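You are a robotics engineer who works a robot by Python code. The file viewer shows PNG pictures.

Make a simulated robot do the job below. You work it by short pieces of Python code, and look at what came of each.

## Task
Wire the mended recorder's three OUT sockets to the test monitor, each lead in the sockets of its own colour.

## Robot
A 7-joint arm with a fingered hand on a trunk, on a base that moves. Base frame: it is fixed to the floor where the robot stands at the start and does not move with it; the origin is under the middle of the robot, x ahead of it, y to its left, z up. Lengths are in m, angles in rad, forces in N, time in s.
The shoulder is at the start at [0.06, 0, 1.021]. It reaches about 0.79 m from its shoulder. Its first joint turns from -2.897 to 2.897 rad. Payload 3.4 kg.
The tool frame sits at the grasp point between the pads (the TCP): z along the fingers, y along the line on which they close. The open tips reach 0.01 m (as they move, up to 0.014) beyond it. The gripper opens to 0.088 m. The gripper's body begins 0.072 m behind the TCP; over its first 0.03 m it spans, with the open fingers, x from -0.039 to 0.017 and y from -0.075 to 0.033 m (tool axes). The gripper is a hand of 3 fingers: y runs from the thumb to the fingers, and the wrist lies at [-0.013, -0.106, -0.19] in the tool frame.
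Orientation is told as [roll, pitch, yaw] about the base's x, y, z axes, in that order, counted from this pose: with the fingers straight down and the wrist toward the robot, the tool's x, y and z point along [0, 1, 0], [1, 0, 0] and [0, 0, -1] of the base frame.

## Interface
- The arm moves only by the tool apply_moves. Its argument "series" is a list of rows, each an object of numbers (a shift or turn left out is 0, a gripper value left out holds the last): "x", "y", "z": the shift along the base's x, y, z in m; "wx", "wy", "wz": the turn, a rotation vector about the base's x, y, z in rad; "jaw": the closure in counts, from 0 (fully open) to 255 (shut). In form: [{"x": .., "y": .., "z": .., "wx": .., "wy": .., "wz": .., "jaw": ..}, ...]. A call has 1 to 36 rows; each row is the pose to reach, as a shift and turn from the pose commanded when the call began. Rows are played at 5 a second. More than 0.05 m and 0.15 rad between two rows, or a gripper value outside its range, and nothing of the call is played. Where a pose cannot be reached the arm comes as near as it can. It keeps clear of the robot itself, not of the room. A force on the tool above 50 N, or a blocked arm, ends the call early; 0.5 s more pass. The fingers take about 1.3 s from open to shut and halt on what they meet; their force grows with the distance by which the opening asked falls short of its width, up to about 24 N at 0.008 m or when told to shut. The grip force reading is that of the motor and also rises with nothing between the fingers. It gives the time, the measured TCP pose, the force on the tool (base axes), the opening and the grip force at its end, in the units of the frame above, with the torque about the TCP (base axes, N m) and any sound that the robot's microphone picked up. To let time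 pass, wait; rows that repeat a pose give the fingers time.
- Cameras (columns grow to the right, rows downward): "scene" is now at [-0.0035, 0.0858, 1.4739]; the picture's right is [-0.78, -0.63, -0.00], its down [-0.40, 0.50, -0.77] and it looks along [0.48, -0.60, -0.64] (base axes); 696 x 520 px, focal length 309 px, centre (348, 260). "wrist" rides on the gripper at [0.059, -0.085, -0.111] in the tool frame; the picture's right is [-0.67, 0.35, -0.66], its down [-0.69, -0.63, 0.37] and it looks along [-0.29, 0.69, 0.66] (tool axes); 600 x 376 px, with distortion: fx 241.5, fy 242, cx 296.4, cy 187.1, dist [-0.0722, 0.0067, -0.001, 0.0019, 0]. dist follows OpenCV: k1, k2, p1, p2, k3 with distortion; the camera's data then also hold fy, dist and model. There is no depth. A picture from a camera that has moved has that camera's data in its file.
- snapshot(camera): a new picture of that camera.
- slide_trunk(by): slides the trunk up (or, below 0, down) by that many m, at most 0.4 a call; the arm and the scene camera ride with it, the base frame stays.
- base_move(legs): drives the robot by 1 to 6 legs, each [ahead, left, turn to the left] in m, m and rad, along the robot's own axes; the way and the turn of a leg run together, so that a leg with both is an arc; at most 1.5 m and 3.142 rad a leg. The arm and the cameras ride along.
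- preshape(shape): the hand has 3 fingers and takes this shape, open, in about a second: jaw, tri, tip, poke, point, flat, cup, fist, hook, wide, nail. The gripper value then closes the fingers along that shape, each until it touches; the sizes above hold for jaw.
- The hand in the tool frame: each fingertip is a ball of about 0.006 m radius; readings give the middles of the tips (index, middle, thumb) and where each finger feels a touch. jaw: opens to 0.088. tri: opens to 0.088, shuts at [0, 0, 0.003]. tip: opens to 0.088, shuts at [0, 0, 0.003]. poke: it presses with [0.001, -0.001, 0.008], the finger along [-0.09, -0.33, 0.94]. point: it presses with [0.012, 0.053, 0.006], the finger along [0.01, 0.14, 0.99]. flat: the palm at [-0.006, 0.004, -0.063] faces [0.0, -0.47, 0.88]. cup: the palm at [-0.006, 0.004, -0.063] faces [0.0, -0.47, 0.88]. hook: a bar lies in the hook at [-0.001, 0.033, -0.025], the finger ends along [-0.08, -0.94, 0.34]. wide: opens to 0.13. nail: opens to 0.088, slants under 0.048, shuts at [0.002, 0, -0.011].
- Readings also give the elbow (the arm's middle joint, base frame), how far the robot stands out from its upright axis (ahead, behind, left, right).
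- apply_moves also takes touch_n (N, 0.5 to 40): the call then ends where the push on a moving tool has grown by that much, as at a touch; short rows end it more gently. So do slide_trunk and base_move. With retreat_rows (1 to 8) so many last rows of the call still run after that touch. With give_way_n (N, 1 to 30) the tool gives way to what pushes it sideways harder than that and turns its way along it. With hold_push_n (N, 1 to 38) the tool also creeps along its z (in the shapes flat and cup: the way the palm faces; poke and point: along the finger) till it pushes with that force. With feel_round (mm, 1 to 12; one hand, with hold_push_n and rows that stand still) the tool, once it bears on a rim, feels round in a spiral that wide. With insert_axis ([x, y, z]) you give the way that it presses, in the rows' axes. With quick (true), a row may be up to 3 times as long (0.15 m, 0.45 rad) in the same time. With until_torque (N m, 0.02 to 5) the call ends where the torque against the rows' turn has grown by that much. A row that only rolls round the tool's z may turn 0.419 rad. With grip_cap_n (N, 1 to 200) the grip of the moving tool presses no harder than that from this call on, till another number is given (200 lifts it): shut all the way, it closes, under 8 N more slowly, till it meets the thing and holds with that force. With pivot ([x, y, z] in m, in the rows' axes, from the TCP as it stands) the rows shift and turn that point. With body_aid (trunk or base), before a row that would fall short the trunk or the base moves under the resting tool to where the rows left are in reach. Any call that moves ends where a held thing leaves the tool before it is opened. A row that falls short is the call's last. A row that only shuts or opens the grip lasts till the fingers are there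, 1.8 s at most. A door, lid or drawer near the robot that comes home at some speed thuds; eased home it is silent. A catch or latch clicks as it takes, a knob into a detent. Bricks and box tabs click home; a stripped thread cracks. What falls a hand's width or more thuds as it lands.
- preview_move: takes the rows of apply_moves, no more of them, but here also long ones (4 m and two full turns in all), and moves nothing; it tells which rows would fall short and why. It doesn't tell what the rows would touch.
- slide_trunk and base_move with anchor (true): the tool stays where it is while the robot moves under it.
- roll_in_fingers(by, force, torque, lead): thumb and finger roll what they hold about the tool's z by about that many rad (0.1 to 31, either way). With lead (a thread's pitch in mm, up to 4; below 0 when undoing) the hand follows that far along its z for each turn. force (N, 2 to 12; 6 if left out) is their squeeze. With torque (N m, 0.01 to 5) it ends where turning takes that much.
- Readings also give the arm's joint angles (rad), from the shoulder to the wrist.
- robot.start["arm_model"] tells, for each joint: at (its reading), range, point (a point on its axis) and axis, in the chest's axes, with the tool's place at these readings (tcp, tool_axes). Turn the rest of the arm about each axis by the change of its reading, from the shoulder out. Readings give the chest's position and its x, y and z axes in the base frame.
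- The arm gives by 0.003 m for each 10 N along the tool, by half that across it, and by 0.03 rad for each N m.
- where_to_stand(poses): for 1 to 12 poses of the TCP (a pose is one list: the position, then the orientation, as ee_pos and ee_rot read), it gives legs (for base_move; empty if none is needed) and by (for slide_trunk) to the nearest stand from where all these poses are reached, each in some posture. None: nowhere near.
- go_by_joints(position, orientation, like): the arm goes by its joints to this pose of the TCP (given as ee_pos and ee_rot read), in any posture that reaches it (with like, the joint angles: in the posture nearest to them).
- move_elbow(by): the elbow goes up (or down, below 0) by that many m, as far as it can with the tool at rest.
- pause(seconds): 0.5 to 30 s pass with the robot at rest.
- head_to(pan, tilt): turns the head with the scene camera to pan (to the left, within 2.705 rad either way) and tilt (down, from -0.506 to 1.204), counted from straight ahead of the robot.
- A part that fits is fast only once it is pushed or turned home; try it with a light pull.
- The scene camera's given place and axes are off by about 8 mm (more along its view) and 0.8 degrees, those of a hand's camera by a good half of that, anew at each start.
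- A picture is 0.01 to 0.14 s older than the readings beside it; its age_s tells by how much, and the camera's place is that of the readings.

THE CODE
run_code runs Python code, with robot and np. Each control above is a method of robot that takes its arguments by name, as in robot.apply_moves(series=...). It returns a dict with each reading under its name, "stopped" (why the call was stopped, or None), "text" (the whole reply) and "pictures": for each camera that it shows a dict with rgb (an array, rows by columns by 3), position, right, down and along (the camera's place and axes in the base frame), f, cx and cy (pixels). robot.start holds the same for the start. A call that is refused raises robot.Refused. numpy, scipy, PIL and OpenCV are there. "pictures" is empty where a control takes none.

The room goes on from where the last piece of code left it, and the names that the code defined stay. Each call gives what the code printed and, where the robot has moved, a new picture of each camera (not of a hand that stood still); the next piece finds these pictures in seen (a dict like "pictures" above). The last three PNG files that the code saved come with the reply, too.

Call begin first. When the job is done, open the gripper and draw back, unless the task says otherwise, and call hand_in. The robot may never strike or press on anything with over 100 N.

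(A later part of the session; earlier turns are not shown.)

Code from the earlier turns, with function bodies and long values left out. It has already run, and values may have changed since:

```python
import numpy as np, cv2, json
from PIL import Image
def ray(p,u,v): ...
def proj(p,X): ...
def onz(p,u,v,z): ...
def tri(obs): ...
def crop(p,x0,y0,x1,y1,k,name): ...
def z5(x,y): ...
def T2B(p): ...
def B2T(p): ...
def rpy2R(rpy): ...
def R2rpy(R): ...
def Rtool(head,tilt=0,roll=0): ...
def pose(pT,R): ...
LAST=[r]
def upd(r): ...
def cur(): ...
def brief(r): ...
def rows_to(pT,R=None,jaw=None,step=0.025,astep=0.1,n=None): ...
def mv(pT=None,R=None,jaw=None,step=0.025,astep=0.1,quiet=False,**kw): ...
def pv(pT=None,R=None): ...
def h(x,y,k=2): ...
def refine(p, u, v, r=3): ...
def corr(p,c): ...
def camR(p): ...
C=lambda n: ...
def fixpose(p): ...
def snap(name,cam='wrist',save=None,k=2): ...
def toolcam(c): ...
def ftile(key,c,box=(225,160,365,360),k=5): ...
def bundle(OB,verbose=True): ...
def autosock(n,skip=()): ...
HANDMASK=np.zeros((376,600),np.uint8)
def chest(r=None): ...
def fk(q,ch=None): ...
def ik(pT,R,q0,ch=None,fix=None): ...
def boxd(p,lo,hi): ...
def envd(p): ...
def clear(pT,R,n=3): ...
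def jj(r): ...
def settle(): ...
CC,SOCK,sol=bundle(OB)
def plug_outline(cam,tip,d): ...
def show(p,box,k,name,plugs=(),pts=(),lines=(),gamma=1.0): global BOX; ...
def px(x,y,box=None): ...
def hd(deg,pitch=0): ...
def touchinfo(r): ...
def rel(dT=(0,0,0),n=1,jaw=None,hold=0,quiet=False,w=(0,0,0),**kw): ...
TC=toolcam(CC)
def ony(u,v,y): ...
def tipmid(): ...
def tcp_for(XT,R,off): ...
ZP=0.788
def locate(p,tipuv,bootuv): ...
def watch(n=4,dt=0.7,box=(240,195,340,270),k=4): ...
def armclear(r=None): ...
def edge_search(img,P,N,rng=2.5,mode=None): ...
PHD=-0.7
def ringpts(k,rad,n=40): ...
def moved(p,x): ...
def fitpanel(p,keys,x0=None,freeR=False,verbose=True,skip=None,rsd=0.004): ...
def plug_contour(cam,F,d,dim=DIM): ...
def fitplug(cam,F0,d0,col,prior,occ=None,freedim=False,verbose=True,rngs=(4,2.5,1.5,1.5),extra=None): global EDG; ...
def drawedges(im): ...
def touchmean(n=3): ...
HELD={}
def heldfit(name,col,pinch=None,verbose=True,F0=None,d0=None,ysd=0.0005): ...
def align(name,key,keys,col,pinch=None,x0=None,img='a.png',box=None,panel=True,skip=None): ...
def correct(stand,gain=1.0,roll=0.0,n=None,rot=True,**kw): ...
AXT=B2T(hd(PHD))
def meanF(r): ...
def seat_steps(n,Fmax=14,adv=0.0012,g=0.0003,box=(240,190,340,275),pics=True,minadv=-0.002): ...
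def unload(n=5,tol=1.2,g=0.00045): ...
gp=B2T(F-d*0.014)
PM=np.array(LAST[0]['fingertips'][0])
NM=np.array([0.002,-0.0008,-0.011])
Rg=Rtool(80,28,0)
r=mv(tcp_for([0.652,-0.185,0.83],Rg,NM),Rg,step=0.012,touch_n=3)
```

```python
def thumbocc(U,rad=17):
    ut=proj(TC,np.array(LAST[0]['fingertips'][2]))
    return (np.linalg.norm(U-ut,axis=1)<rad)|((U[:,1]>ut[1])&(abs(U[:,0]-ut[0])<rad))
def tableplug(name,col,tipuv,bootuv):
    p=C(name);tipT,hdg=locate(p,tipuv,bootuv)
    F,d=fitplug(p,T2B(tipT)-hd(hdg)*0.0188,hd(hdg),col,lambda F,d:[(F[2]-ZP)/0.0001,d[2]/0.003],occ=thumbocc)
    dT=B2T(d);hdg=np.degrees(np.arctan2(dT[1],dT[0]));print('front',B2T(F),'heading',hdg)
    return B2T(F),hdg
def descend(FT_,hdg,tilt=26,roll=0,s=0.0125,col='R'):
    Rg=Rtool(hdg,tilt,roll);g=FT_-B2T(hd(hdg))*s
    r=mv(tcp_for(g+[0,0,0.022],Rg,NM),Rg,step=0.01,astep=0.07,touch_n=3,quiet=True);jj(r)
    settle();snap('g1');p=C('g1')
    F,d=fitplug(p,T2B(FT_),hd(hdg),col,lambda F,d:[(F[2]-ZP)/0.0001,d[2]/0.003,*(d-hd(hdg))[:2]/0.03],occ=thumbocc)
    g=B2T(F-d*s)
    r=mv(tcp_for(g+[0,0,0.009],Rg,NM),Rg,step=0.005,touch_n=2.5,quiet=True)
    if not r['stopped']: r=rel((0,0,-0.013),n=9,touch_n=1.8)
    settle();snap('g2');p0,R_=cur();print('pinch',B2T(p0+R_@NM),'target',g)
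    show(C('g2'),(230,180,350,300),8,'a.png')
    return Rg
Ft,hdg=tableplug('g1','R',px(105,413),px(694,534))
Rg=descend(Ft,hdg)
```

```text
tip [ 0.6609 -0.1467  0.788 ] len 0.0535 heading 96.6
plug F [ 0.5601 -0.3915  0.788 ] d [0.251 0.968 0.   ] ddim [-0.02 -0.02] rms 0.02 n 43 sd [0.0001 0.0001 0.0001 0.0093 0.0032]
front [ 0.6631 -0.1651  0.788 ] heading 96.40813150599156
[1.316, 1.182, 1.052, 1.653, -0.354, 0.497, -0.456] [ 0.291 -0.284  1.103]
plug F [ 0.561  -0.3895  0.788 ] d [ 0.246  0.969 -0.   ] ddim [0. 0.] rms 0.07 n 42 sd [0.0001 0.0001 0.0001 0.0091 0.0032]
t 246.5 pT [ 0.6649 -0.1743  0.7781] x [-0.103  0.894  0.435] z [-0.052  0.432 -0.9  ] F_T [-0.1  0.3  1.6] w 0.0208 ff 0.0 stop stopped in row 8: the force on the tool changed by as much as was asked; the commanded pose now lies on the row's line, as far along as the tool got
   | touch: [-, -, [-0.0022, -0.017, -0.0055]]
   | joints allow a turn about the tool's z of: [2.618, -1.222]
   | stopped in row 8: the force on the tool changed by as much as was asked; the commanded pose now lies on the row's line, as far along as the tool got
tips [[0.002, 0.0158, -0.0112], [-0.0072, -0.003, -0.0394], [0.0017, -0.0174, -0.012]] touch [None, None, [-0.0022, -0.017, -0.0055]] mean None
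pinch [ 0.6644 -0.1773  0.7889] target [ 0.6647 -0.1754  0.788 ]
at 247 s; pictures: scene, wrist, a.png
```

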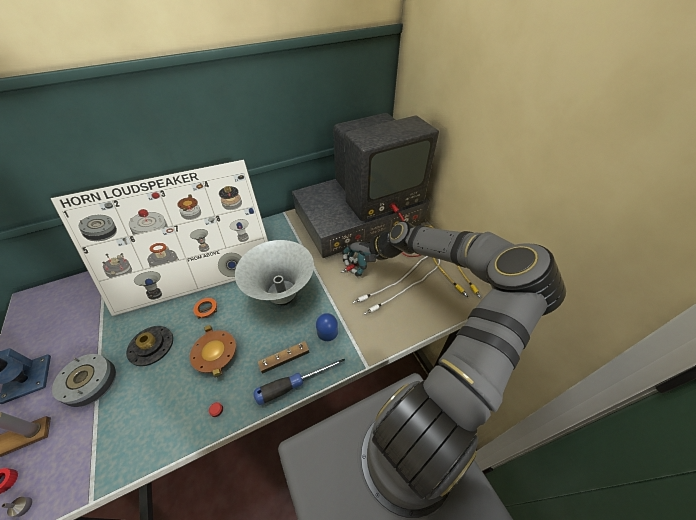

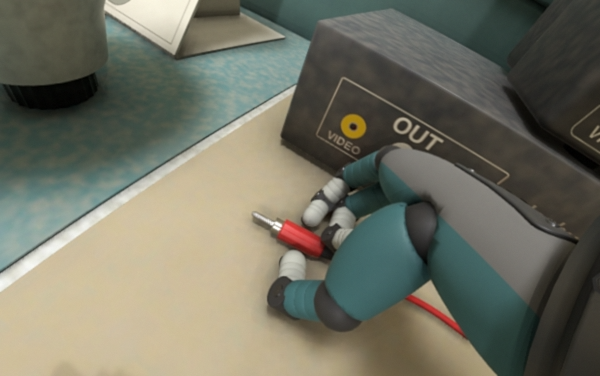

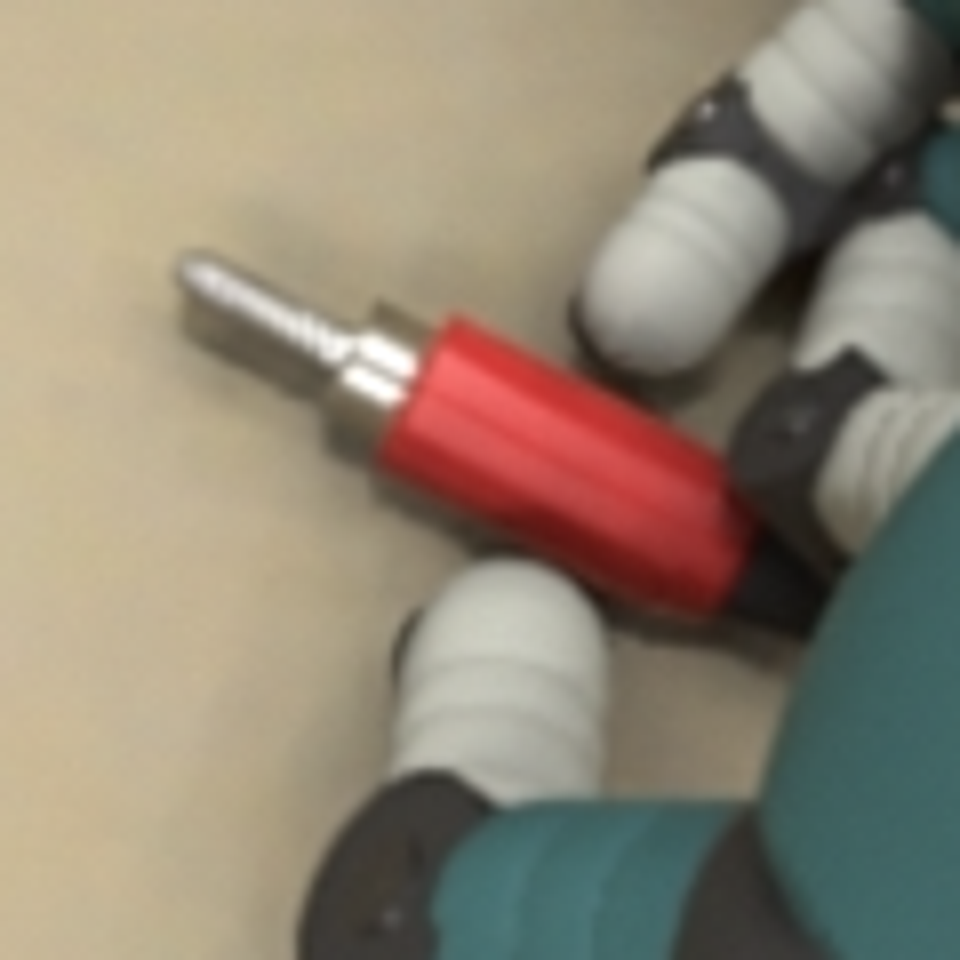

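```python
def grab(cap=16):
    r=rel((0,0,-0.0005),quiet=True)
    r=rel(jaw=255,hold=3,grip_cap_n=cap)
    r=rel((0,0,0.012),n=5,hold=1);return r
def carry(pT,hdg,tilt,roll,**kw):
    R=Rtool(hdg,tilt,roll)
    r=mv(tcp_for(pT,R,NM),R,step=0.012,astep=0.06,quiet=True,**kw)
    print('at',B2T(r['ee_pos']).round(3),'F',B2T(r['force']).round(1),'w',r['width'],'ff',r['finger_force'],r['joint angles'],B2T(r['elbow']).round(2),armclear())
    snap('t');return np.array(show(C('t'),(230,180,350,290),4,None))
r=grab()
ims=[carry([0.655,-0.19,0.845],80,26,0),carry([0.645,-0.225,0.85],40,26,-3),carry([0.655,-0.236,0.85],0,26,-5)]
Image.fromarray(np.hstack(ims)).save('a.png')
```

```text
t 249.2 pT [ 0.6649 -0.1742  0.7779] x [-0.104  0.894  0.436] z [-0.051  0.433 -0.9  ] F_T [-0.2 -0.8 -0.1] w 0.0057 ff 8.0 stop None
   | mean force: [-0.08, -0.13, 0.54]
   | touch: [[0.0026, 0.0043, -0.0102], -, [0.0019, -0.0071, -0.012]]
   | joints allow a turn about the tool's z of: [2.618, -1.222]
tips [[0.0025, 0.0077, -0.01], [-0.0067, -0.0025, -0.0468], [0.0016, -0.0109, -0.0126]] touch [[0.0026, 0.0043, -0.0102], None, [0.0019, -0.0071, -0.012]] mean [-0.  -0.2  0.5]
t 250.8 pT [ 0.6643 -0.1736  0.7907] x [-0.104  0.894  0.436] z [-0.051  0.433 -0.9  ] F_T [-0.6 -0.7 -0.2] w 0.0059 ff 7.3 stop None
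   | touch: [[0.0032, 0.004, -0.0113], -, [0.0022, -0.0067, -0.0123]]
   | joints allow a turn about the tool's z of: [2.618, -1.222]
tips [[0.0034, 0.0074, -0.0109], [-0.007, -0.0012, -0.0498], [0.0018, -0.0123, -0.0123]] touch [[0.0032, 0.004, -0.0113], None, [0.0022, -0.0067, -0.0123]] mean None
at [ 0.657 -0.189  0.832] F [-0.4  0.4  0.5] w 0.0059 ff 7.2 [1.377, 0.925, 1.011, 1.866, -0.25, 0.26, -0.215] [ 0.27 -0.26  1.16] ((0.139, 'mon'), [(0.0367, 8, 'rec')])
at [ 0.647 -0.222  0.841] F [ 0.5 -0.2 -0.7] w 0.0064 ff 6.7 [0.894, 0.475, 0.48, 2.149, 0.307, -0.262, 0.134] [ 0.3  -0.15  1.24] ((0.142, 'blue'), [(0.0629, 10, 'rec')])
at [ 0.66  -0.238  0.839] F [0.7 0.3 0.9] w 0.0066 ff 6.9 [0.319, 0.538, 0.154, 1.988, 1.536, -0.681, -0.274] [ 0.36 -0.1   1.23] ((0.062, 'horn'), [(0.0608, 11, 'table')])
at 258 s; pictures: scene, wrist, a.png
```

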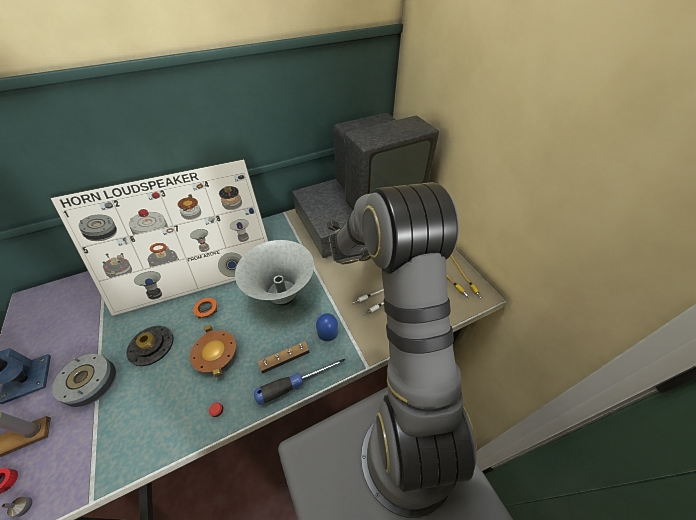

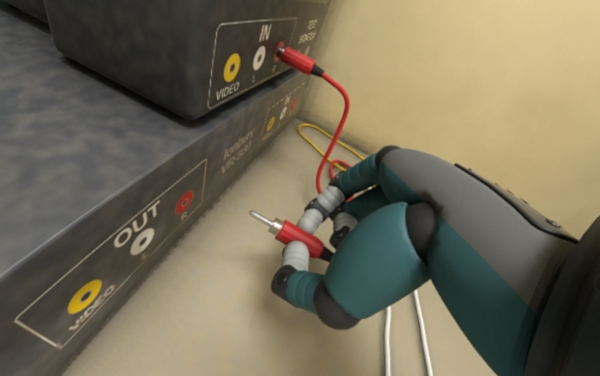

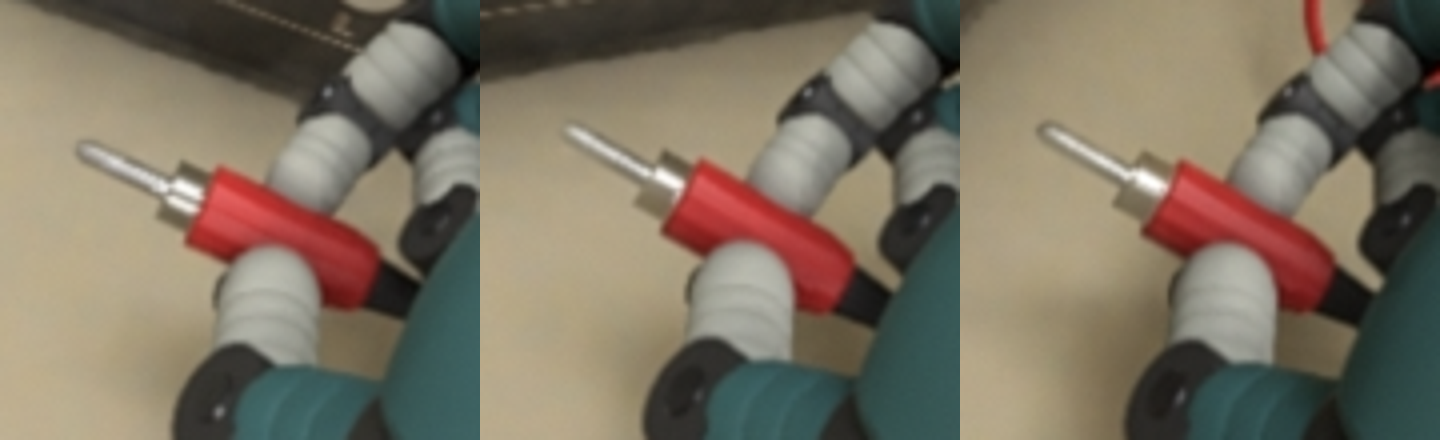

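```python
carry([0.665,-0.2357,0.8255],0,26,-5)
def measure(key,keys,col,n=2,init=False,**kw):
    tm=touchmean(n);snap('i')
    if init:
        d0=np.array([np.cos(np.radians(25)),0,np.sin(np.radians(25))]);HELD.update(F=tm.mean(0)+d0*0.012,d=d0)
        heldfit('i',col,tm.mean(0),verbose=False)
    return align('i',key,keys,col,tm.mean(0),**kw)
e,dW=measure('oR',['oY','oW','oR'],'R',3,init=True)
```

```text
at [ 0.667 -0.238  0.816] F [ 0.2 -0.2 -0.4] w 0.0066 ff 7.6 [0.3, 0.63, 0.143, 1.937, 1.492, -0.695, -0.209] [ 0.37 -0.1   1.21] ((0.04, 'horn'), [(0.038, 11, 'table')])
plug F [ 0.0143 -0.0019 -0.0054] d [ 0.934 -0.033  0.356] ddim [-0.21 -0.02] rms 0.07 n 37 sd [0.0005 0.0006 0.0008 0.0082 0.0377]
panel dT mm [-0.23  1.17 -1.89] rot [-0.0012 -0.001  -0.0051] dR 0.14 sd [0.43 0.36 0.39] rms 0.12 n 120
socket - tip: ahead 34.2 left -1.9 up -0.9 mm; heading 2.6 pitch 4.9
at 261 s; pictures: scene, wrist, a.png
```

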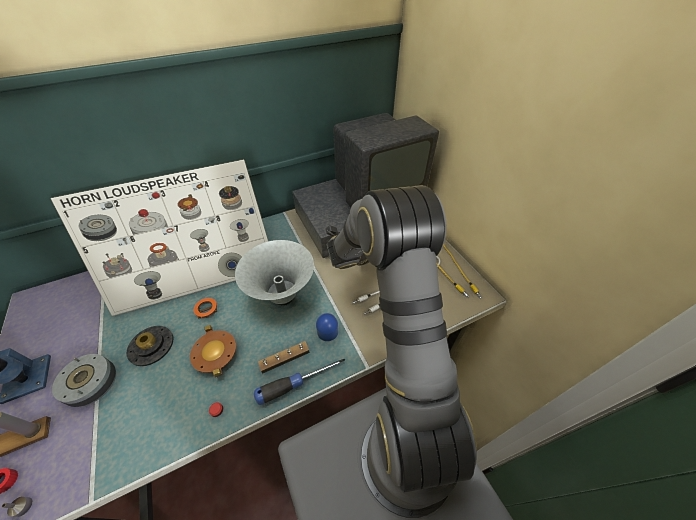

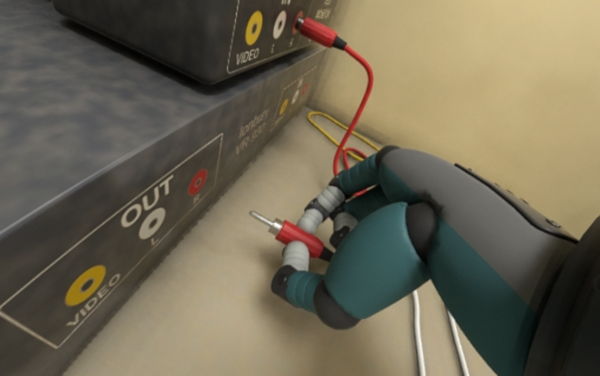

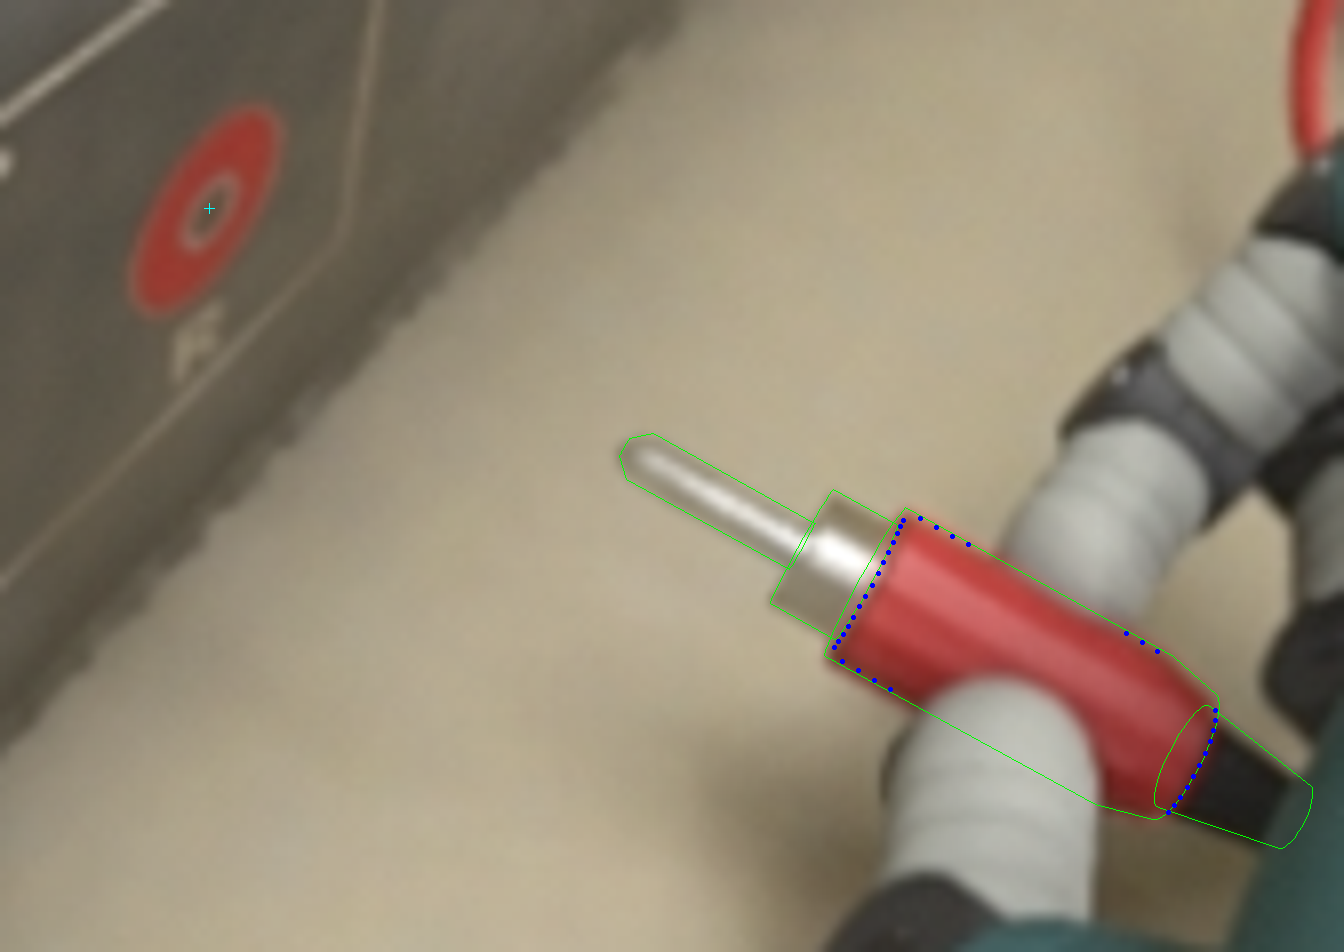

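```python
r=correct(0.012,gain=0.7,touch_n=3);jj(r)
e,dW=measure('oR',['oY','oW','oR'],'R',3)
```

```text
clear there [(0.0339, 11, 'rec'), (0.0365, 10, 'rec')] seated [(0.0081, 11, 'rec'), (0.0107, 10, 'rec')]
t 262.4 pT [ 0.6889 -0.238   0.8148] x [0.925 0.006 0.38 ] z [ 0.378 -0.094 -0.921] F_T [-0.2  0.9 -0.5] w 0.0058 ff 7.5 stop None
   | touch: [[0.0028, 0.0032, -0.011], -, [0.0015, -0.0078, -0.01]]
   | joints allow a turn about the tool's z of: [4.712, -6.283]
tips [[0.0034, 0.0074, -0.0109], [-0.007, -0.0012, -0.0498], [0.0012, -0.0122, -0.0107]] touch [[0.0028, 0.0032, -0.011], None, [0.0015, -0.0078, -0.01]] mean None
[0.302, 0.703, 0.178, 1.775, 1.674, -0.768, -0.428] [ 0.391 -0.104  1.2  ]
plug F [ 0.0148 -0.0032 -0.006 ] d [ 0.939 -0.079  0.334] ddim [-0.17 -0.09] rms 0.09 n 37 sd [0.0006 0.0007 0.0009 0.0089 0.0375]
panel dT mm [-0.02 -0.3  -0.05] rot [ 0.0006 -0.0007 -0.006 ] dR 0.1 sd [0.35 0.37 0.44] rms 0.18 n 105
socket - tip: ahead 11.8 left -1.9 up -0.8 mm; heading 3.4 pitch 2.4
at 264 s; pictures: scene, wrist, a.png
```

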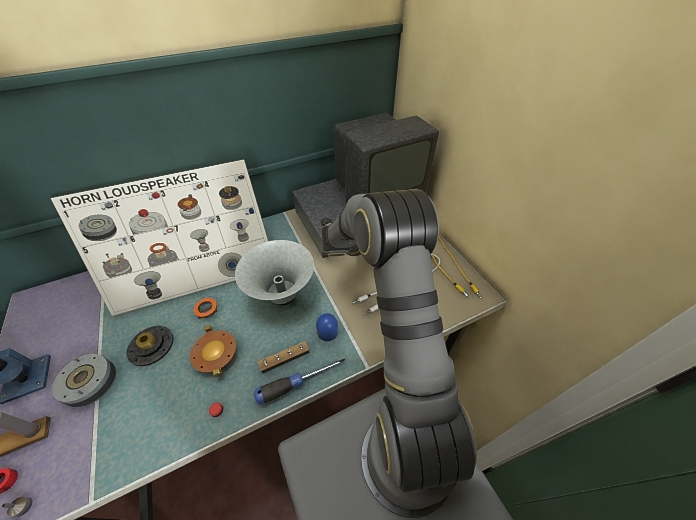

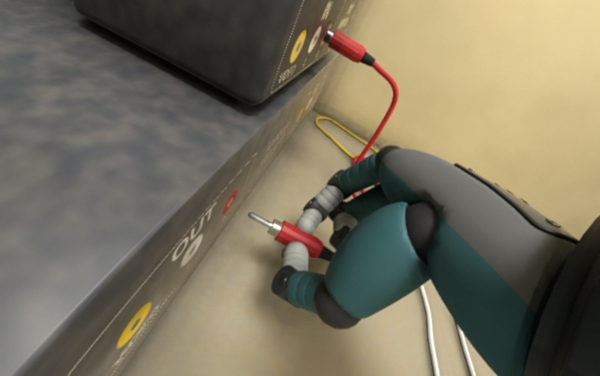

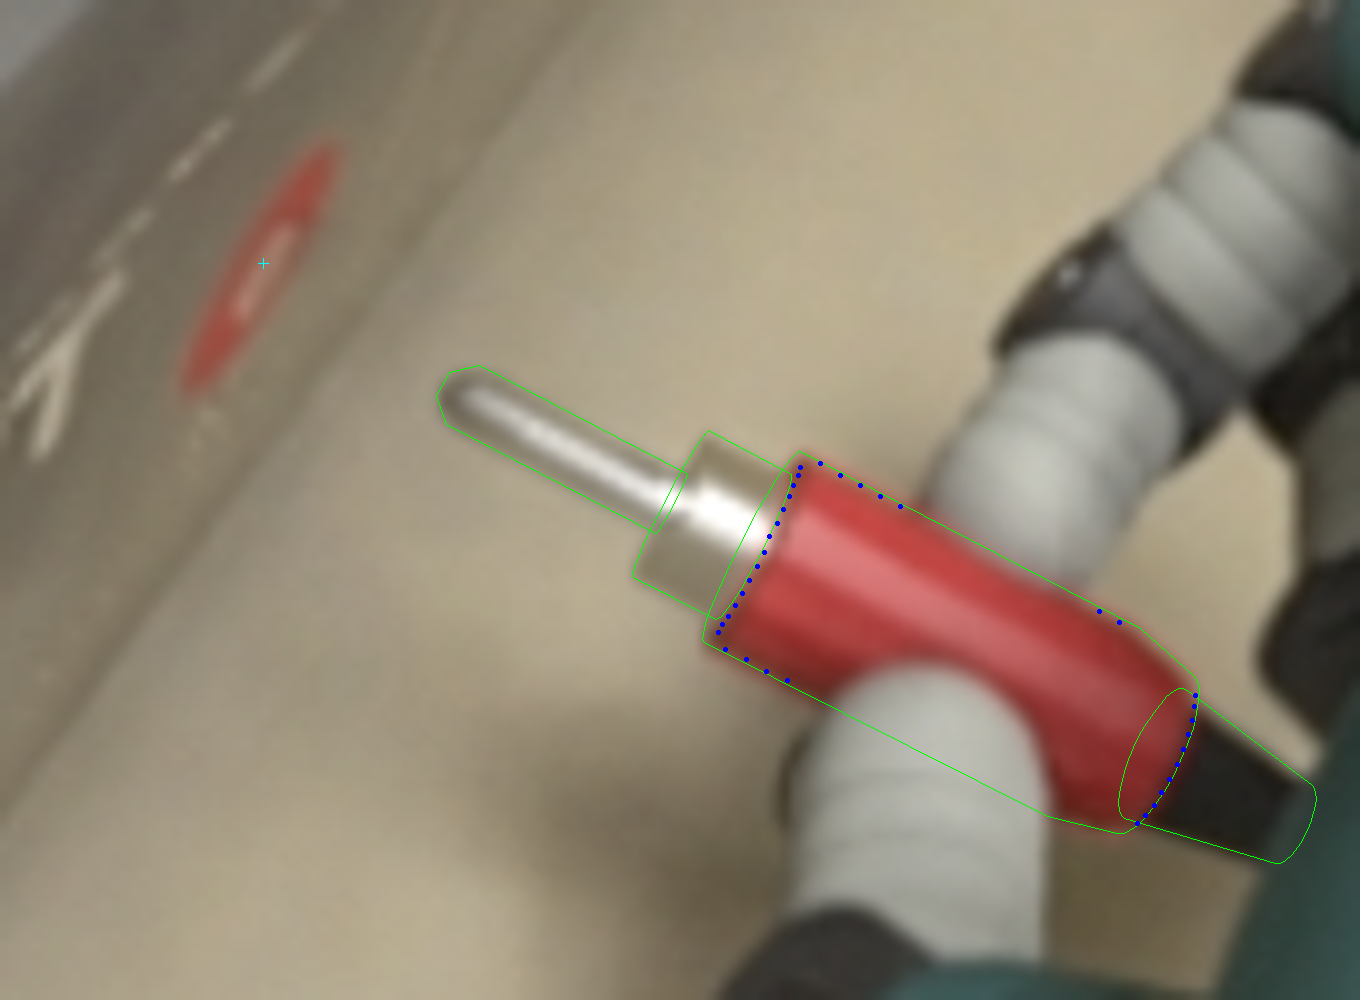

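```python
def creep(gain=0.8,rot=False,rg=0.5):
    HELD['e'][1:]*=gain
    r=correct(0.004,gain=rg,rot=rot,touch_n=3,quiet=True)
    settle();snap('t');ims=[np.array(show(C('t'),(230,185,330,265),7,None,gamma=0.8))]
    p_start=B2T(cur()[0])
    r=rel(AXT*0.011,n=11,touch_n=2.2);print('went',(B2T(cur()[0])-p_start)*1000)
    r=settle();print(meanF(r));snap('t');ims.append(np.array(show(C('t'),(230,185,330,265),7,None,gamma=0.8)))
    Image.fromarray(np.hstack(ims)).save('a.png')
creep(0.8)
```

```text
clear there [(0.0263, 11, 'rec'), (0.0289, 10, 'rec')] seated [(0.0085, 11, 'rec'), (0.0111, 10, 'rec')]
t 268.0 pT [ 0.7044 -0.2393  0.8146] x [0.925 0.006 0.381] z [ 0.379 -0.094 -0.92 ] F_T [-0.4  0.   0.1] w 0.0054 ff 9.5 stop stopped in row 11: the force on the tool changed by as much as was asked; the commanded pose now lies on the row's line, as far along as the tool got
   | touch: [[0.0034, 0.004, -0.0102], -, [0.0035, -0.0074, -0.0117]]
   | joints allow a turn about the tool's z of: [4.712, -6.283]
   | stopped in row 11: the force on the tool changed by as much as was asked; the commanded pose now lies on the row's line, as far along as the tool got
tips [[0.0028, 0.0064, -0.0101], [-0.007, -0.0012, -0.0498], [0.0028, -0.0105, -0.0111]] touch [[0.0034, 0.004, -0.0102], None, [0.0035, -0.0074, -0.0117]] mean None
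went [ 7.8404  0.2205 -1.3   ]
[-0.4007  0.5425  0.23  ]
at 268 s; pictures: scene, wrist, a.png
```

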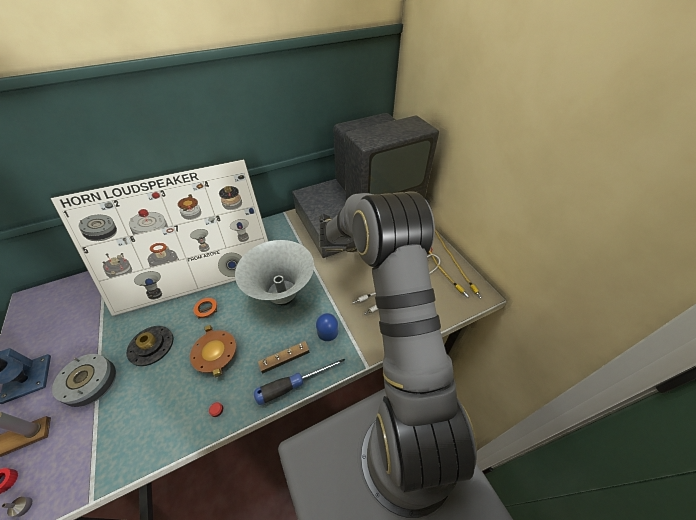

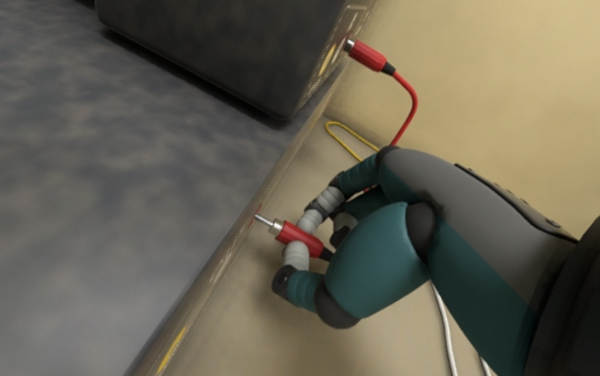

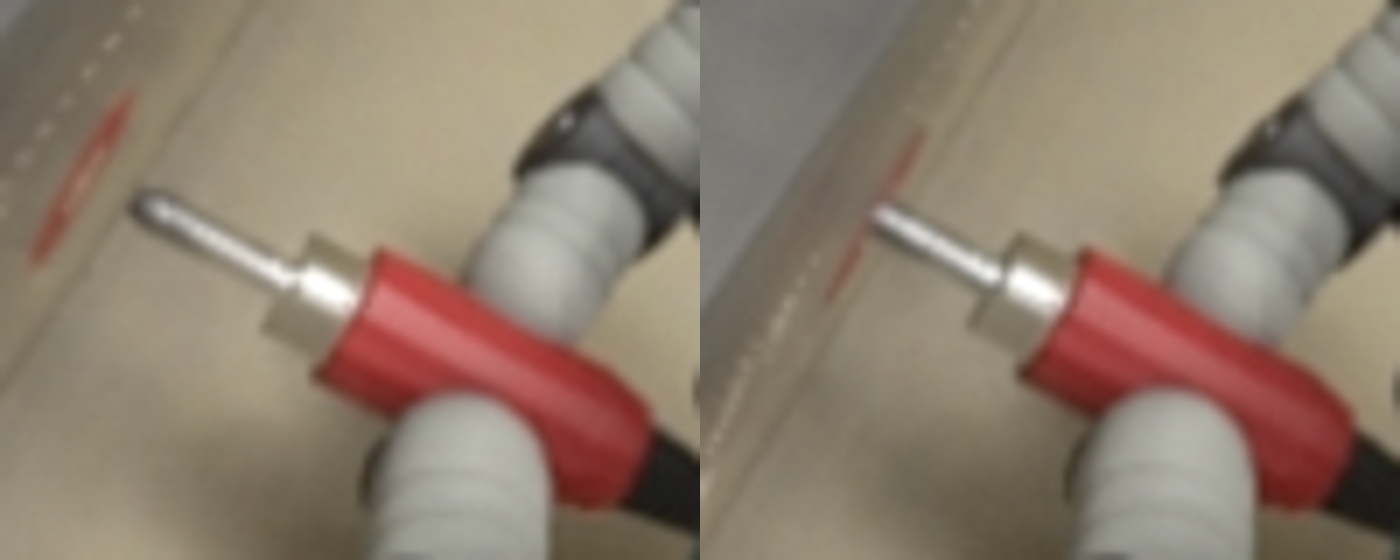

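```python
seat_steps(12,Fmax=17,adv=0.0018,g=0.00035)
```

```text
0 step [1.8 0.2 0.1] pT [ 0.7063 -0.2408  0.8163] F [-2.8  0.5  0. ] ff 16.0 0.0028 0.002 []
1 step [1.8 0.1 0. ] pT [ 0.705  -0.2412  0.815 ] F [-5.   0.5  0.3] ff 15.7 0.0036 0.0009 []
2 step [1.8 0.1 0.1] pT [ 0.709  -0.2391  0.8151] F [-5.   0.5 -0.4] ff 15.9 0.0041 0.0022 []
3 step [ 1.8  0.1 -0.1] pT [ 0.7096 -0.2392  0.8152] F [-7.4  1.7 -0.2] ff 15.8 0.0041 0.0022 []
4 step [ 1.8  0.6 -0.1] pT [ 0.7097 -0.2394  0.8156] F [-10.1   1.3  -0.9] ff 15.7 0.0041 0.0022 []
5 step [ 1.8  0.4 -0.3] pT [ 0.7103 -0.2388  0.815 ] F [-11.8   1.1  -0.7] ff 15.5 0.0041 0.0022 []
6 step [ 1.6  0.3 -0.2] pT [ 0.7127 -0.2393  0.8154] F [-13.5   1.5   0.6] ff 16.0 0.0041 0.0022 []
7 step [1.  0.5 0.2] pT [ 0.7146 -0.2393  0.8155] F [-11.    1.4  -0. ] ff 15.7 0.0041 0.0026 []
8 step [ 1.8  0.4 -0. ] pT [ 0.7158 -0.2381  0.8158] F [-9.8  0.5 -0.4] ff 16.3 0.0041 0.0026 []
9 step [ 1.8  0.1 -0.1] pT [ 0.7161 -0.238   0.8158] F [-12.6   0.5   0. ] ff 15.9 0.0041 0.0026 []
10 step [1.3 0.1 0. ] pT [ 0.7168 -0.2385  0.8152] F [-15.9   0.2  -0.4] ff 15.9 0.0041 0.0019 []
11 step [ 0.3 -0.  -0.2] pT [ 0.7172 -0.2373  0.8144] F [-15.5   0.2   1. ] ff 15.7 0.0041 0.0019 []
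at 280 s; pictures: scene, wrist, a.png
```

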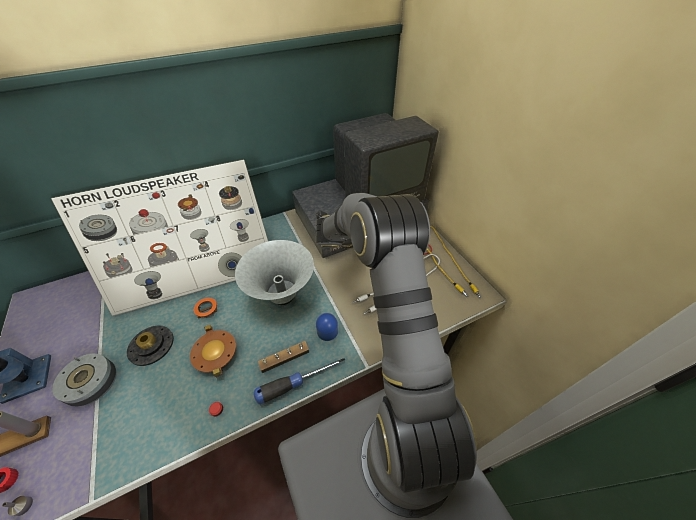

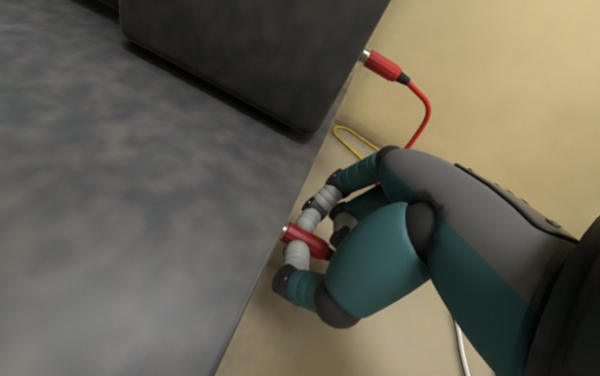

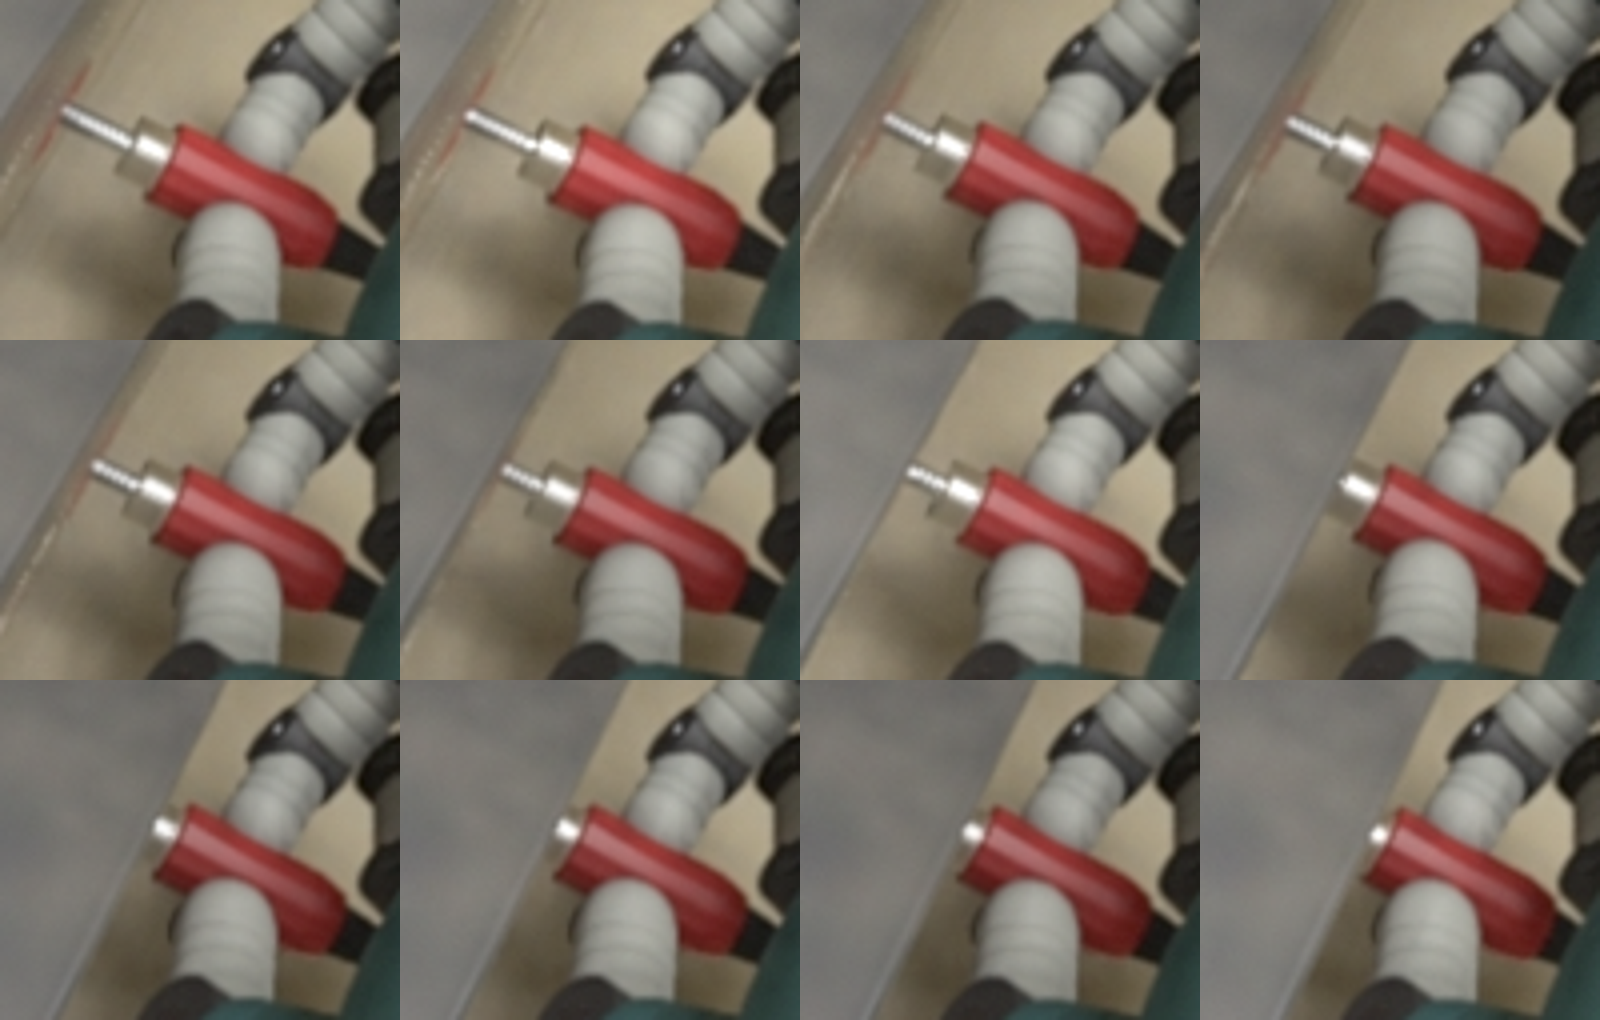

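```python
def release(jaw=200):
    unload(g=0.0004,tol=1.8)
    r=rel(jaw=jaw,hold=3)
    zt=B2T(cur()[1][:,2])
    r=rel(-zt*0.022+np.array([-0.006,0,0]),n=5,touch_n=4,quiet=True)
    r=rel((-0.035,0,0.0),n=5,touch_n=4,quiet=True);settle()
def check(key,keys,col,name='a.png'):
    snap('c1');q=fitpanel(C('c1'),keys,freeR=True);ax=hd(PHD)
    u=proj(q,T2B(SOCK[key]));S_=T2B(SOCK[key])
    def prior(F,d):
        Q=F+d*((S_-F)@d);return list((Q-S_)/0.0004)+list((d-ax)/0.05)
    F,d=fitplug(q,S_-ax*0.005,ax,col,prior,occ=lambda U:HANDMASK[np.clip(U[:,1].astype(int),0,375),np.clip(U[:,0].astype(int),0,599)]>0)
    print('barrel front to panel mm',round(float((S_-F)@ax*1e3),2),'dir',B2T(d))
    drawedges(show(q,(u[0]-50,u[1]-40,u[0]+90,u[1]+70),9,None,plugs=[(S_+ax*0.0138,ax)],gamma=0.8)).save(name)
release();check('oR',['oY','oW'],'R')
```

```text
unload [-4.3 -0.4  0.6] [ 0.7162 -0.2385  0.8161]
unload [-1.1 -0.4  0.5] [ 0.7157 -0.2383  0.8165]
t 284.0 pT [ 0.7152 -0.2384  0.8148] x [0.926 0.007 0.379] z [ 0.378 -0.094 -0.921] F_T [-0.5 -0.1  0. ] w 0.0187 ff 0.1 stop None
   | mean force: [0.11, -0.23, 0.68]
   | joints allow a turn about the tool's z of: [4.712, -1.745]
tips [[0.003, 0.0158, -0.0104], [-0.0067, -0.003, -0.0396], [0.0021, -0.0161, -0.0106]] touch None mean [ 0.2 -0.2  0.7]
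panel dT mm [ 0.23 -0.04 -2.38] rot [ 0.0011 -0.0021 -0.005 ] dR 0.04 sd [0.55 0.48 0.5 ] rms 0.12 n 80
plug F [ 0.5936 -0.4796  0.8252] d [ 0.926 -0.376  0.032] ddim [-0.12 -0.07] rms 0.06 n 58 sd [0.0002 0.0003 0.0004 0.0059 0.0393]
barrel front to panel mm 4.63 dir [ 0.9993 -0.0196  0.032 ]
at 288 s; pictures: scene, wrist, a.png
```

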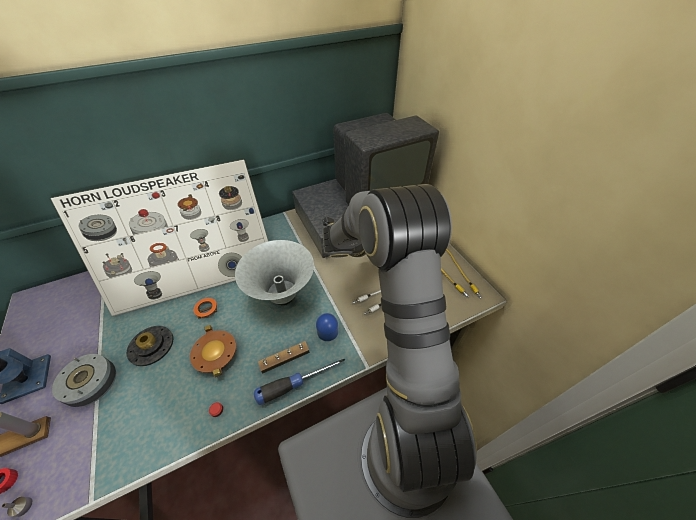

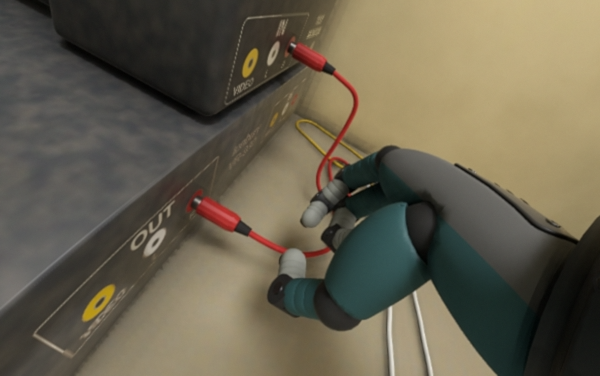

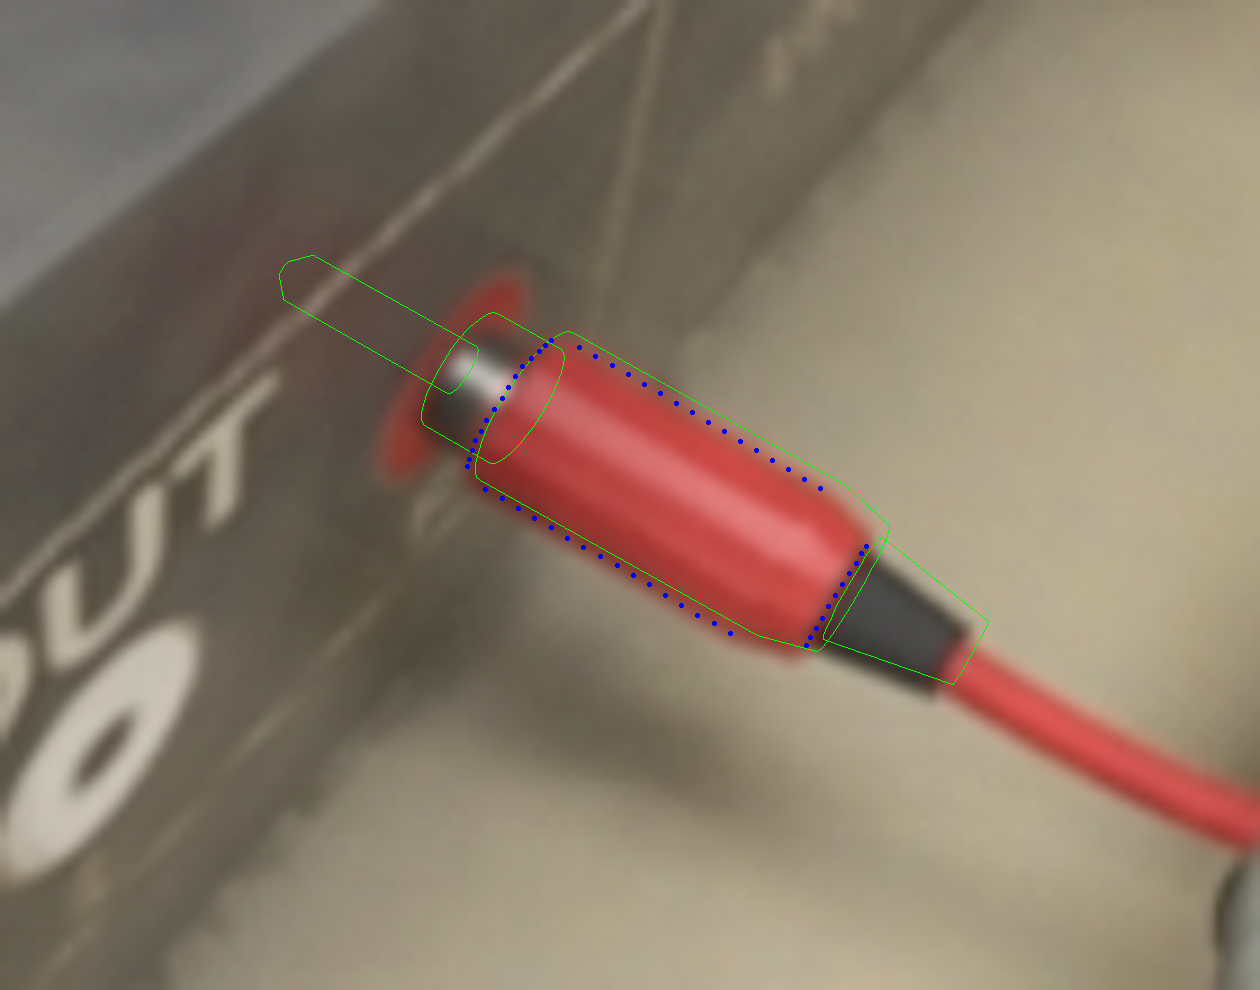

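```python
r=mv([0.63,-0.22,0.875],Rtool(15,24,-3),step=0.015);jj(r)
Rg=Rtool(60,20,0);r=mv([0.59,-0.19,0.87],Rg,jaw=195);jj(r)
Rg=Rtool(90,24,0);r=mv(tcp_for([0.555,-0.175,0.84],Rg,NM),Rg);jj(r);print(armclear());settle();snap('g1')
show(C('g1'),(200,200,350,340),7,'a.png')
```

```text
t 289.2 pT [ 0.6288 -0.2194  0.8744] x [0.877 0.251 0.409] z [ 0.408  0.058 -0.911] F_T [-0.4  0.2  0.6] w 0.0187 ff 0.0 stop None
   | joints allow a turn about the tool's z of: [5.236, -0.175]
[0.401, 0.286, 0.161, 2.197, 1.447, -0.449, -0.422] [ 0.302 -0.088  1.262]
t 291.3 pT [ 0.5897 -0.1896  0.8697] x [0.468 0.816 0.338] z [ 0.166  0.294 -0.941] F_T [0.6 0.4 1.4] w 0.02 ff 0.1 stop None
   | joints allow a turn about the tool's z of: [0.175, -3.665]
[1.532, 0.386, 1.065, 2.283, -0.049, 0.016, 0.066] [ 0.234 -0.163  1.252]
t 292.9 pT [ 0.5561 -0.174   0.8284] x [-0.001  0.912  0.41 ] z [ 0.001  0.41  -0.912] F_T [0.5 0.4 0.6] w 0.02 ff 0.0 stop None
   | joints allow a turn about the tool's z of: [3.84, -3.142]
[1.775, 0.939, 1.203, 2.173, -0.363, 0.337, -0.396] [ 0.187 -0.268  1.162]
((0.16, 'table'), [(0.0536, 11, 'table')])
at 293 s; pictures: scene, wrist, a.png
```

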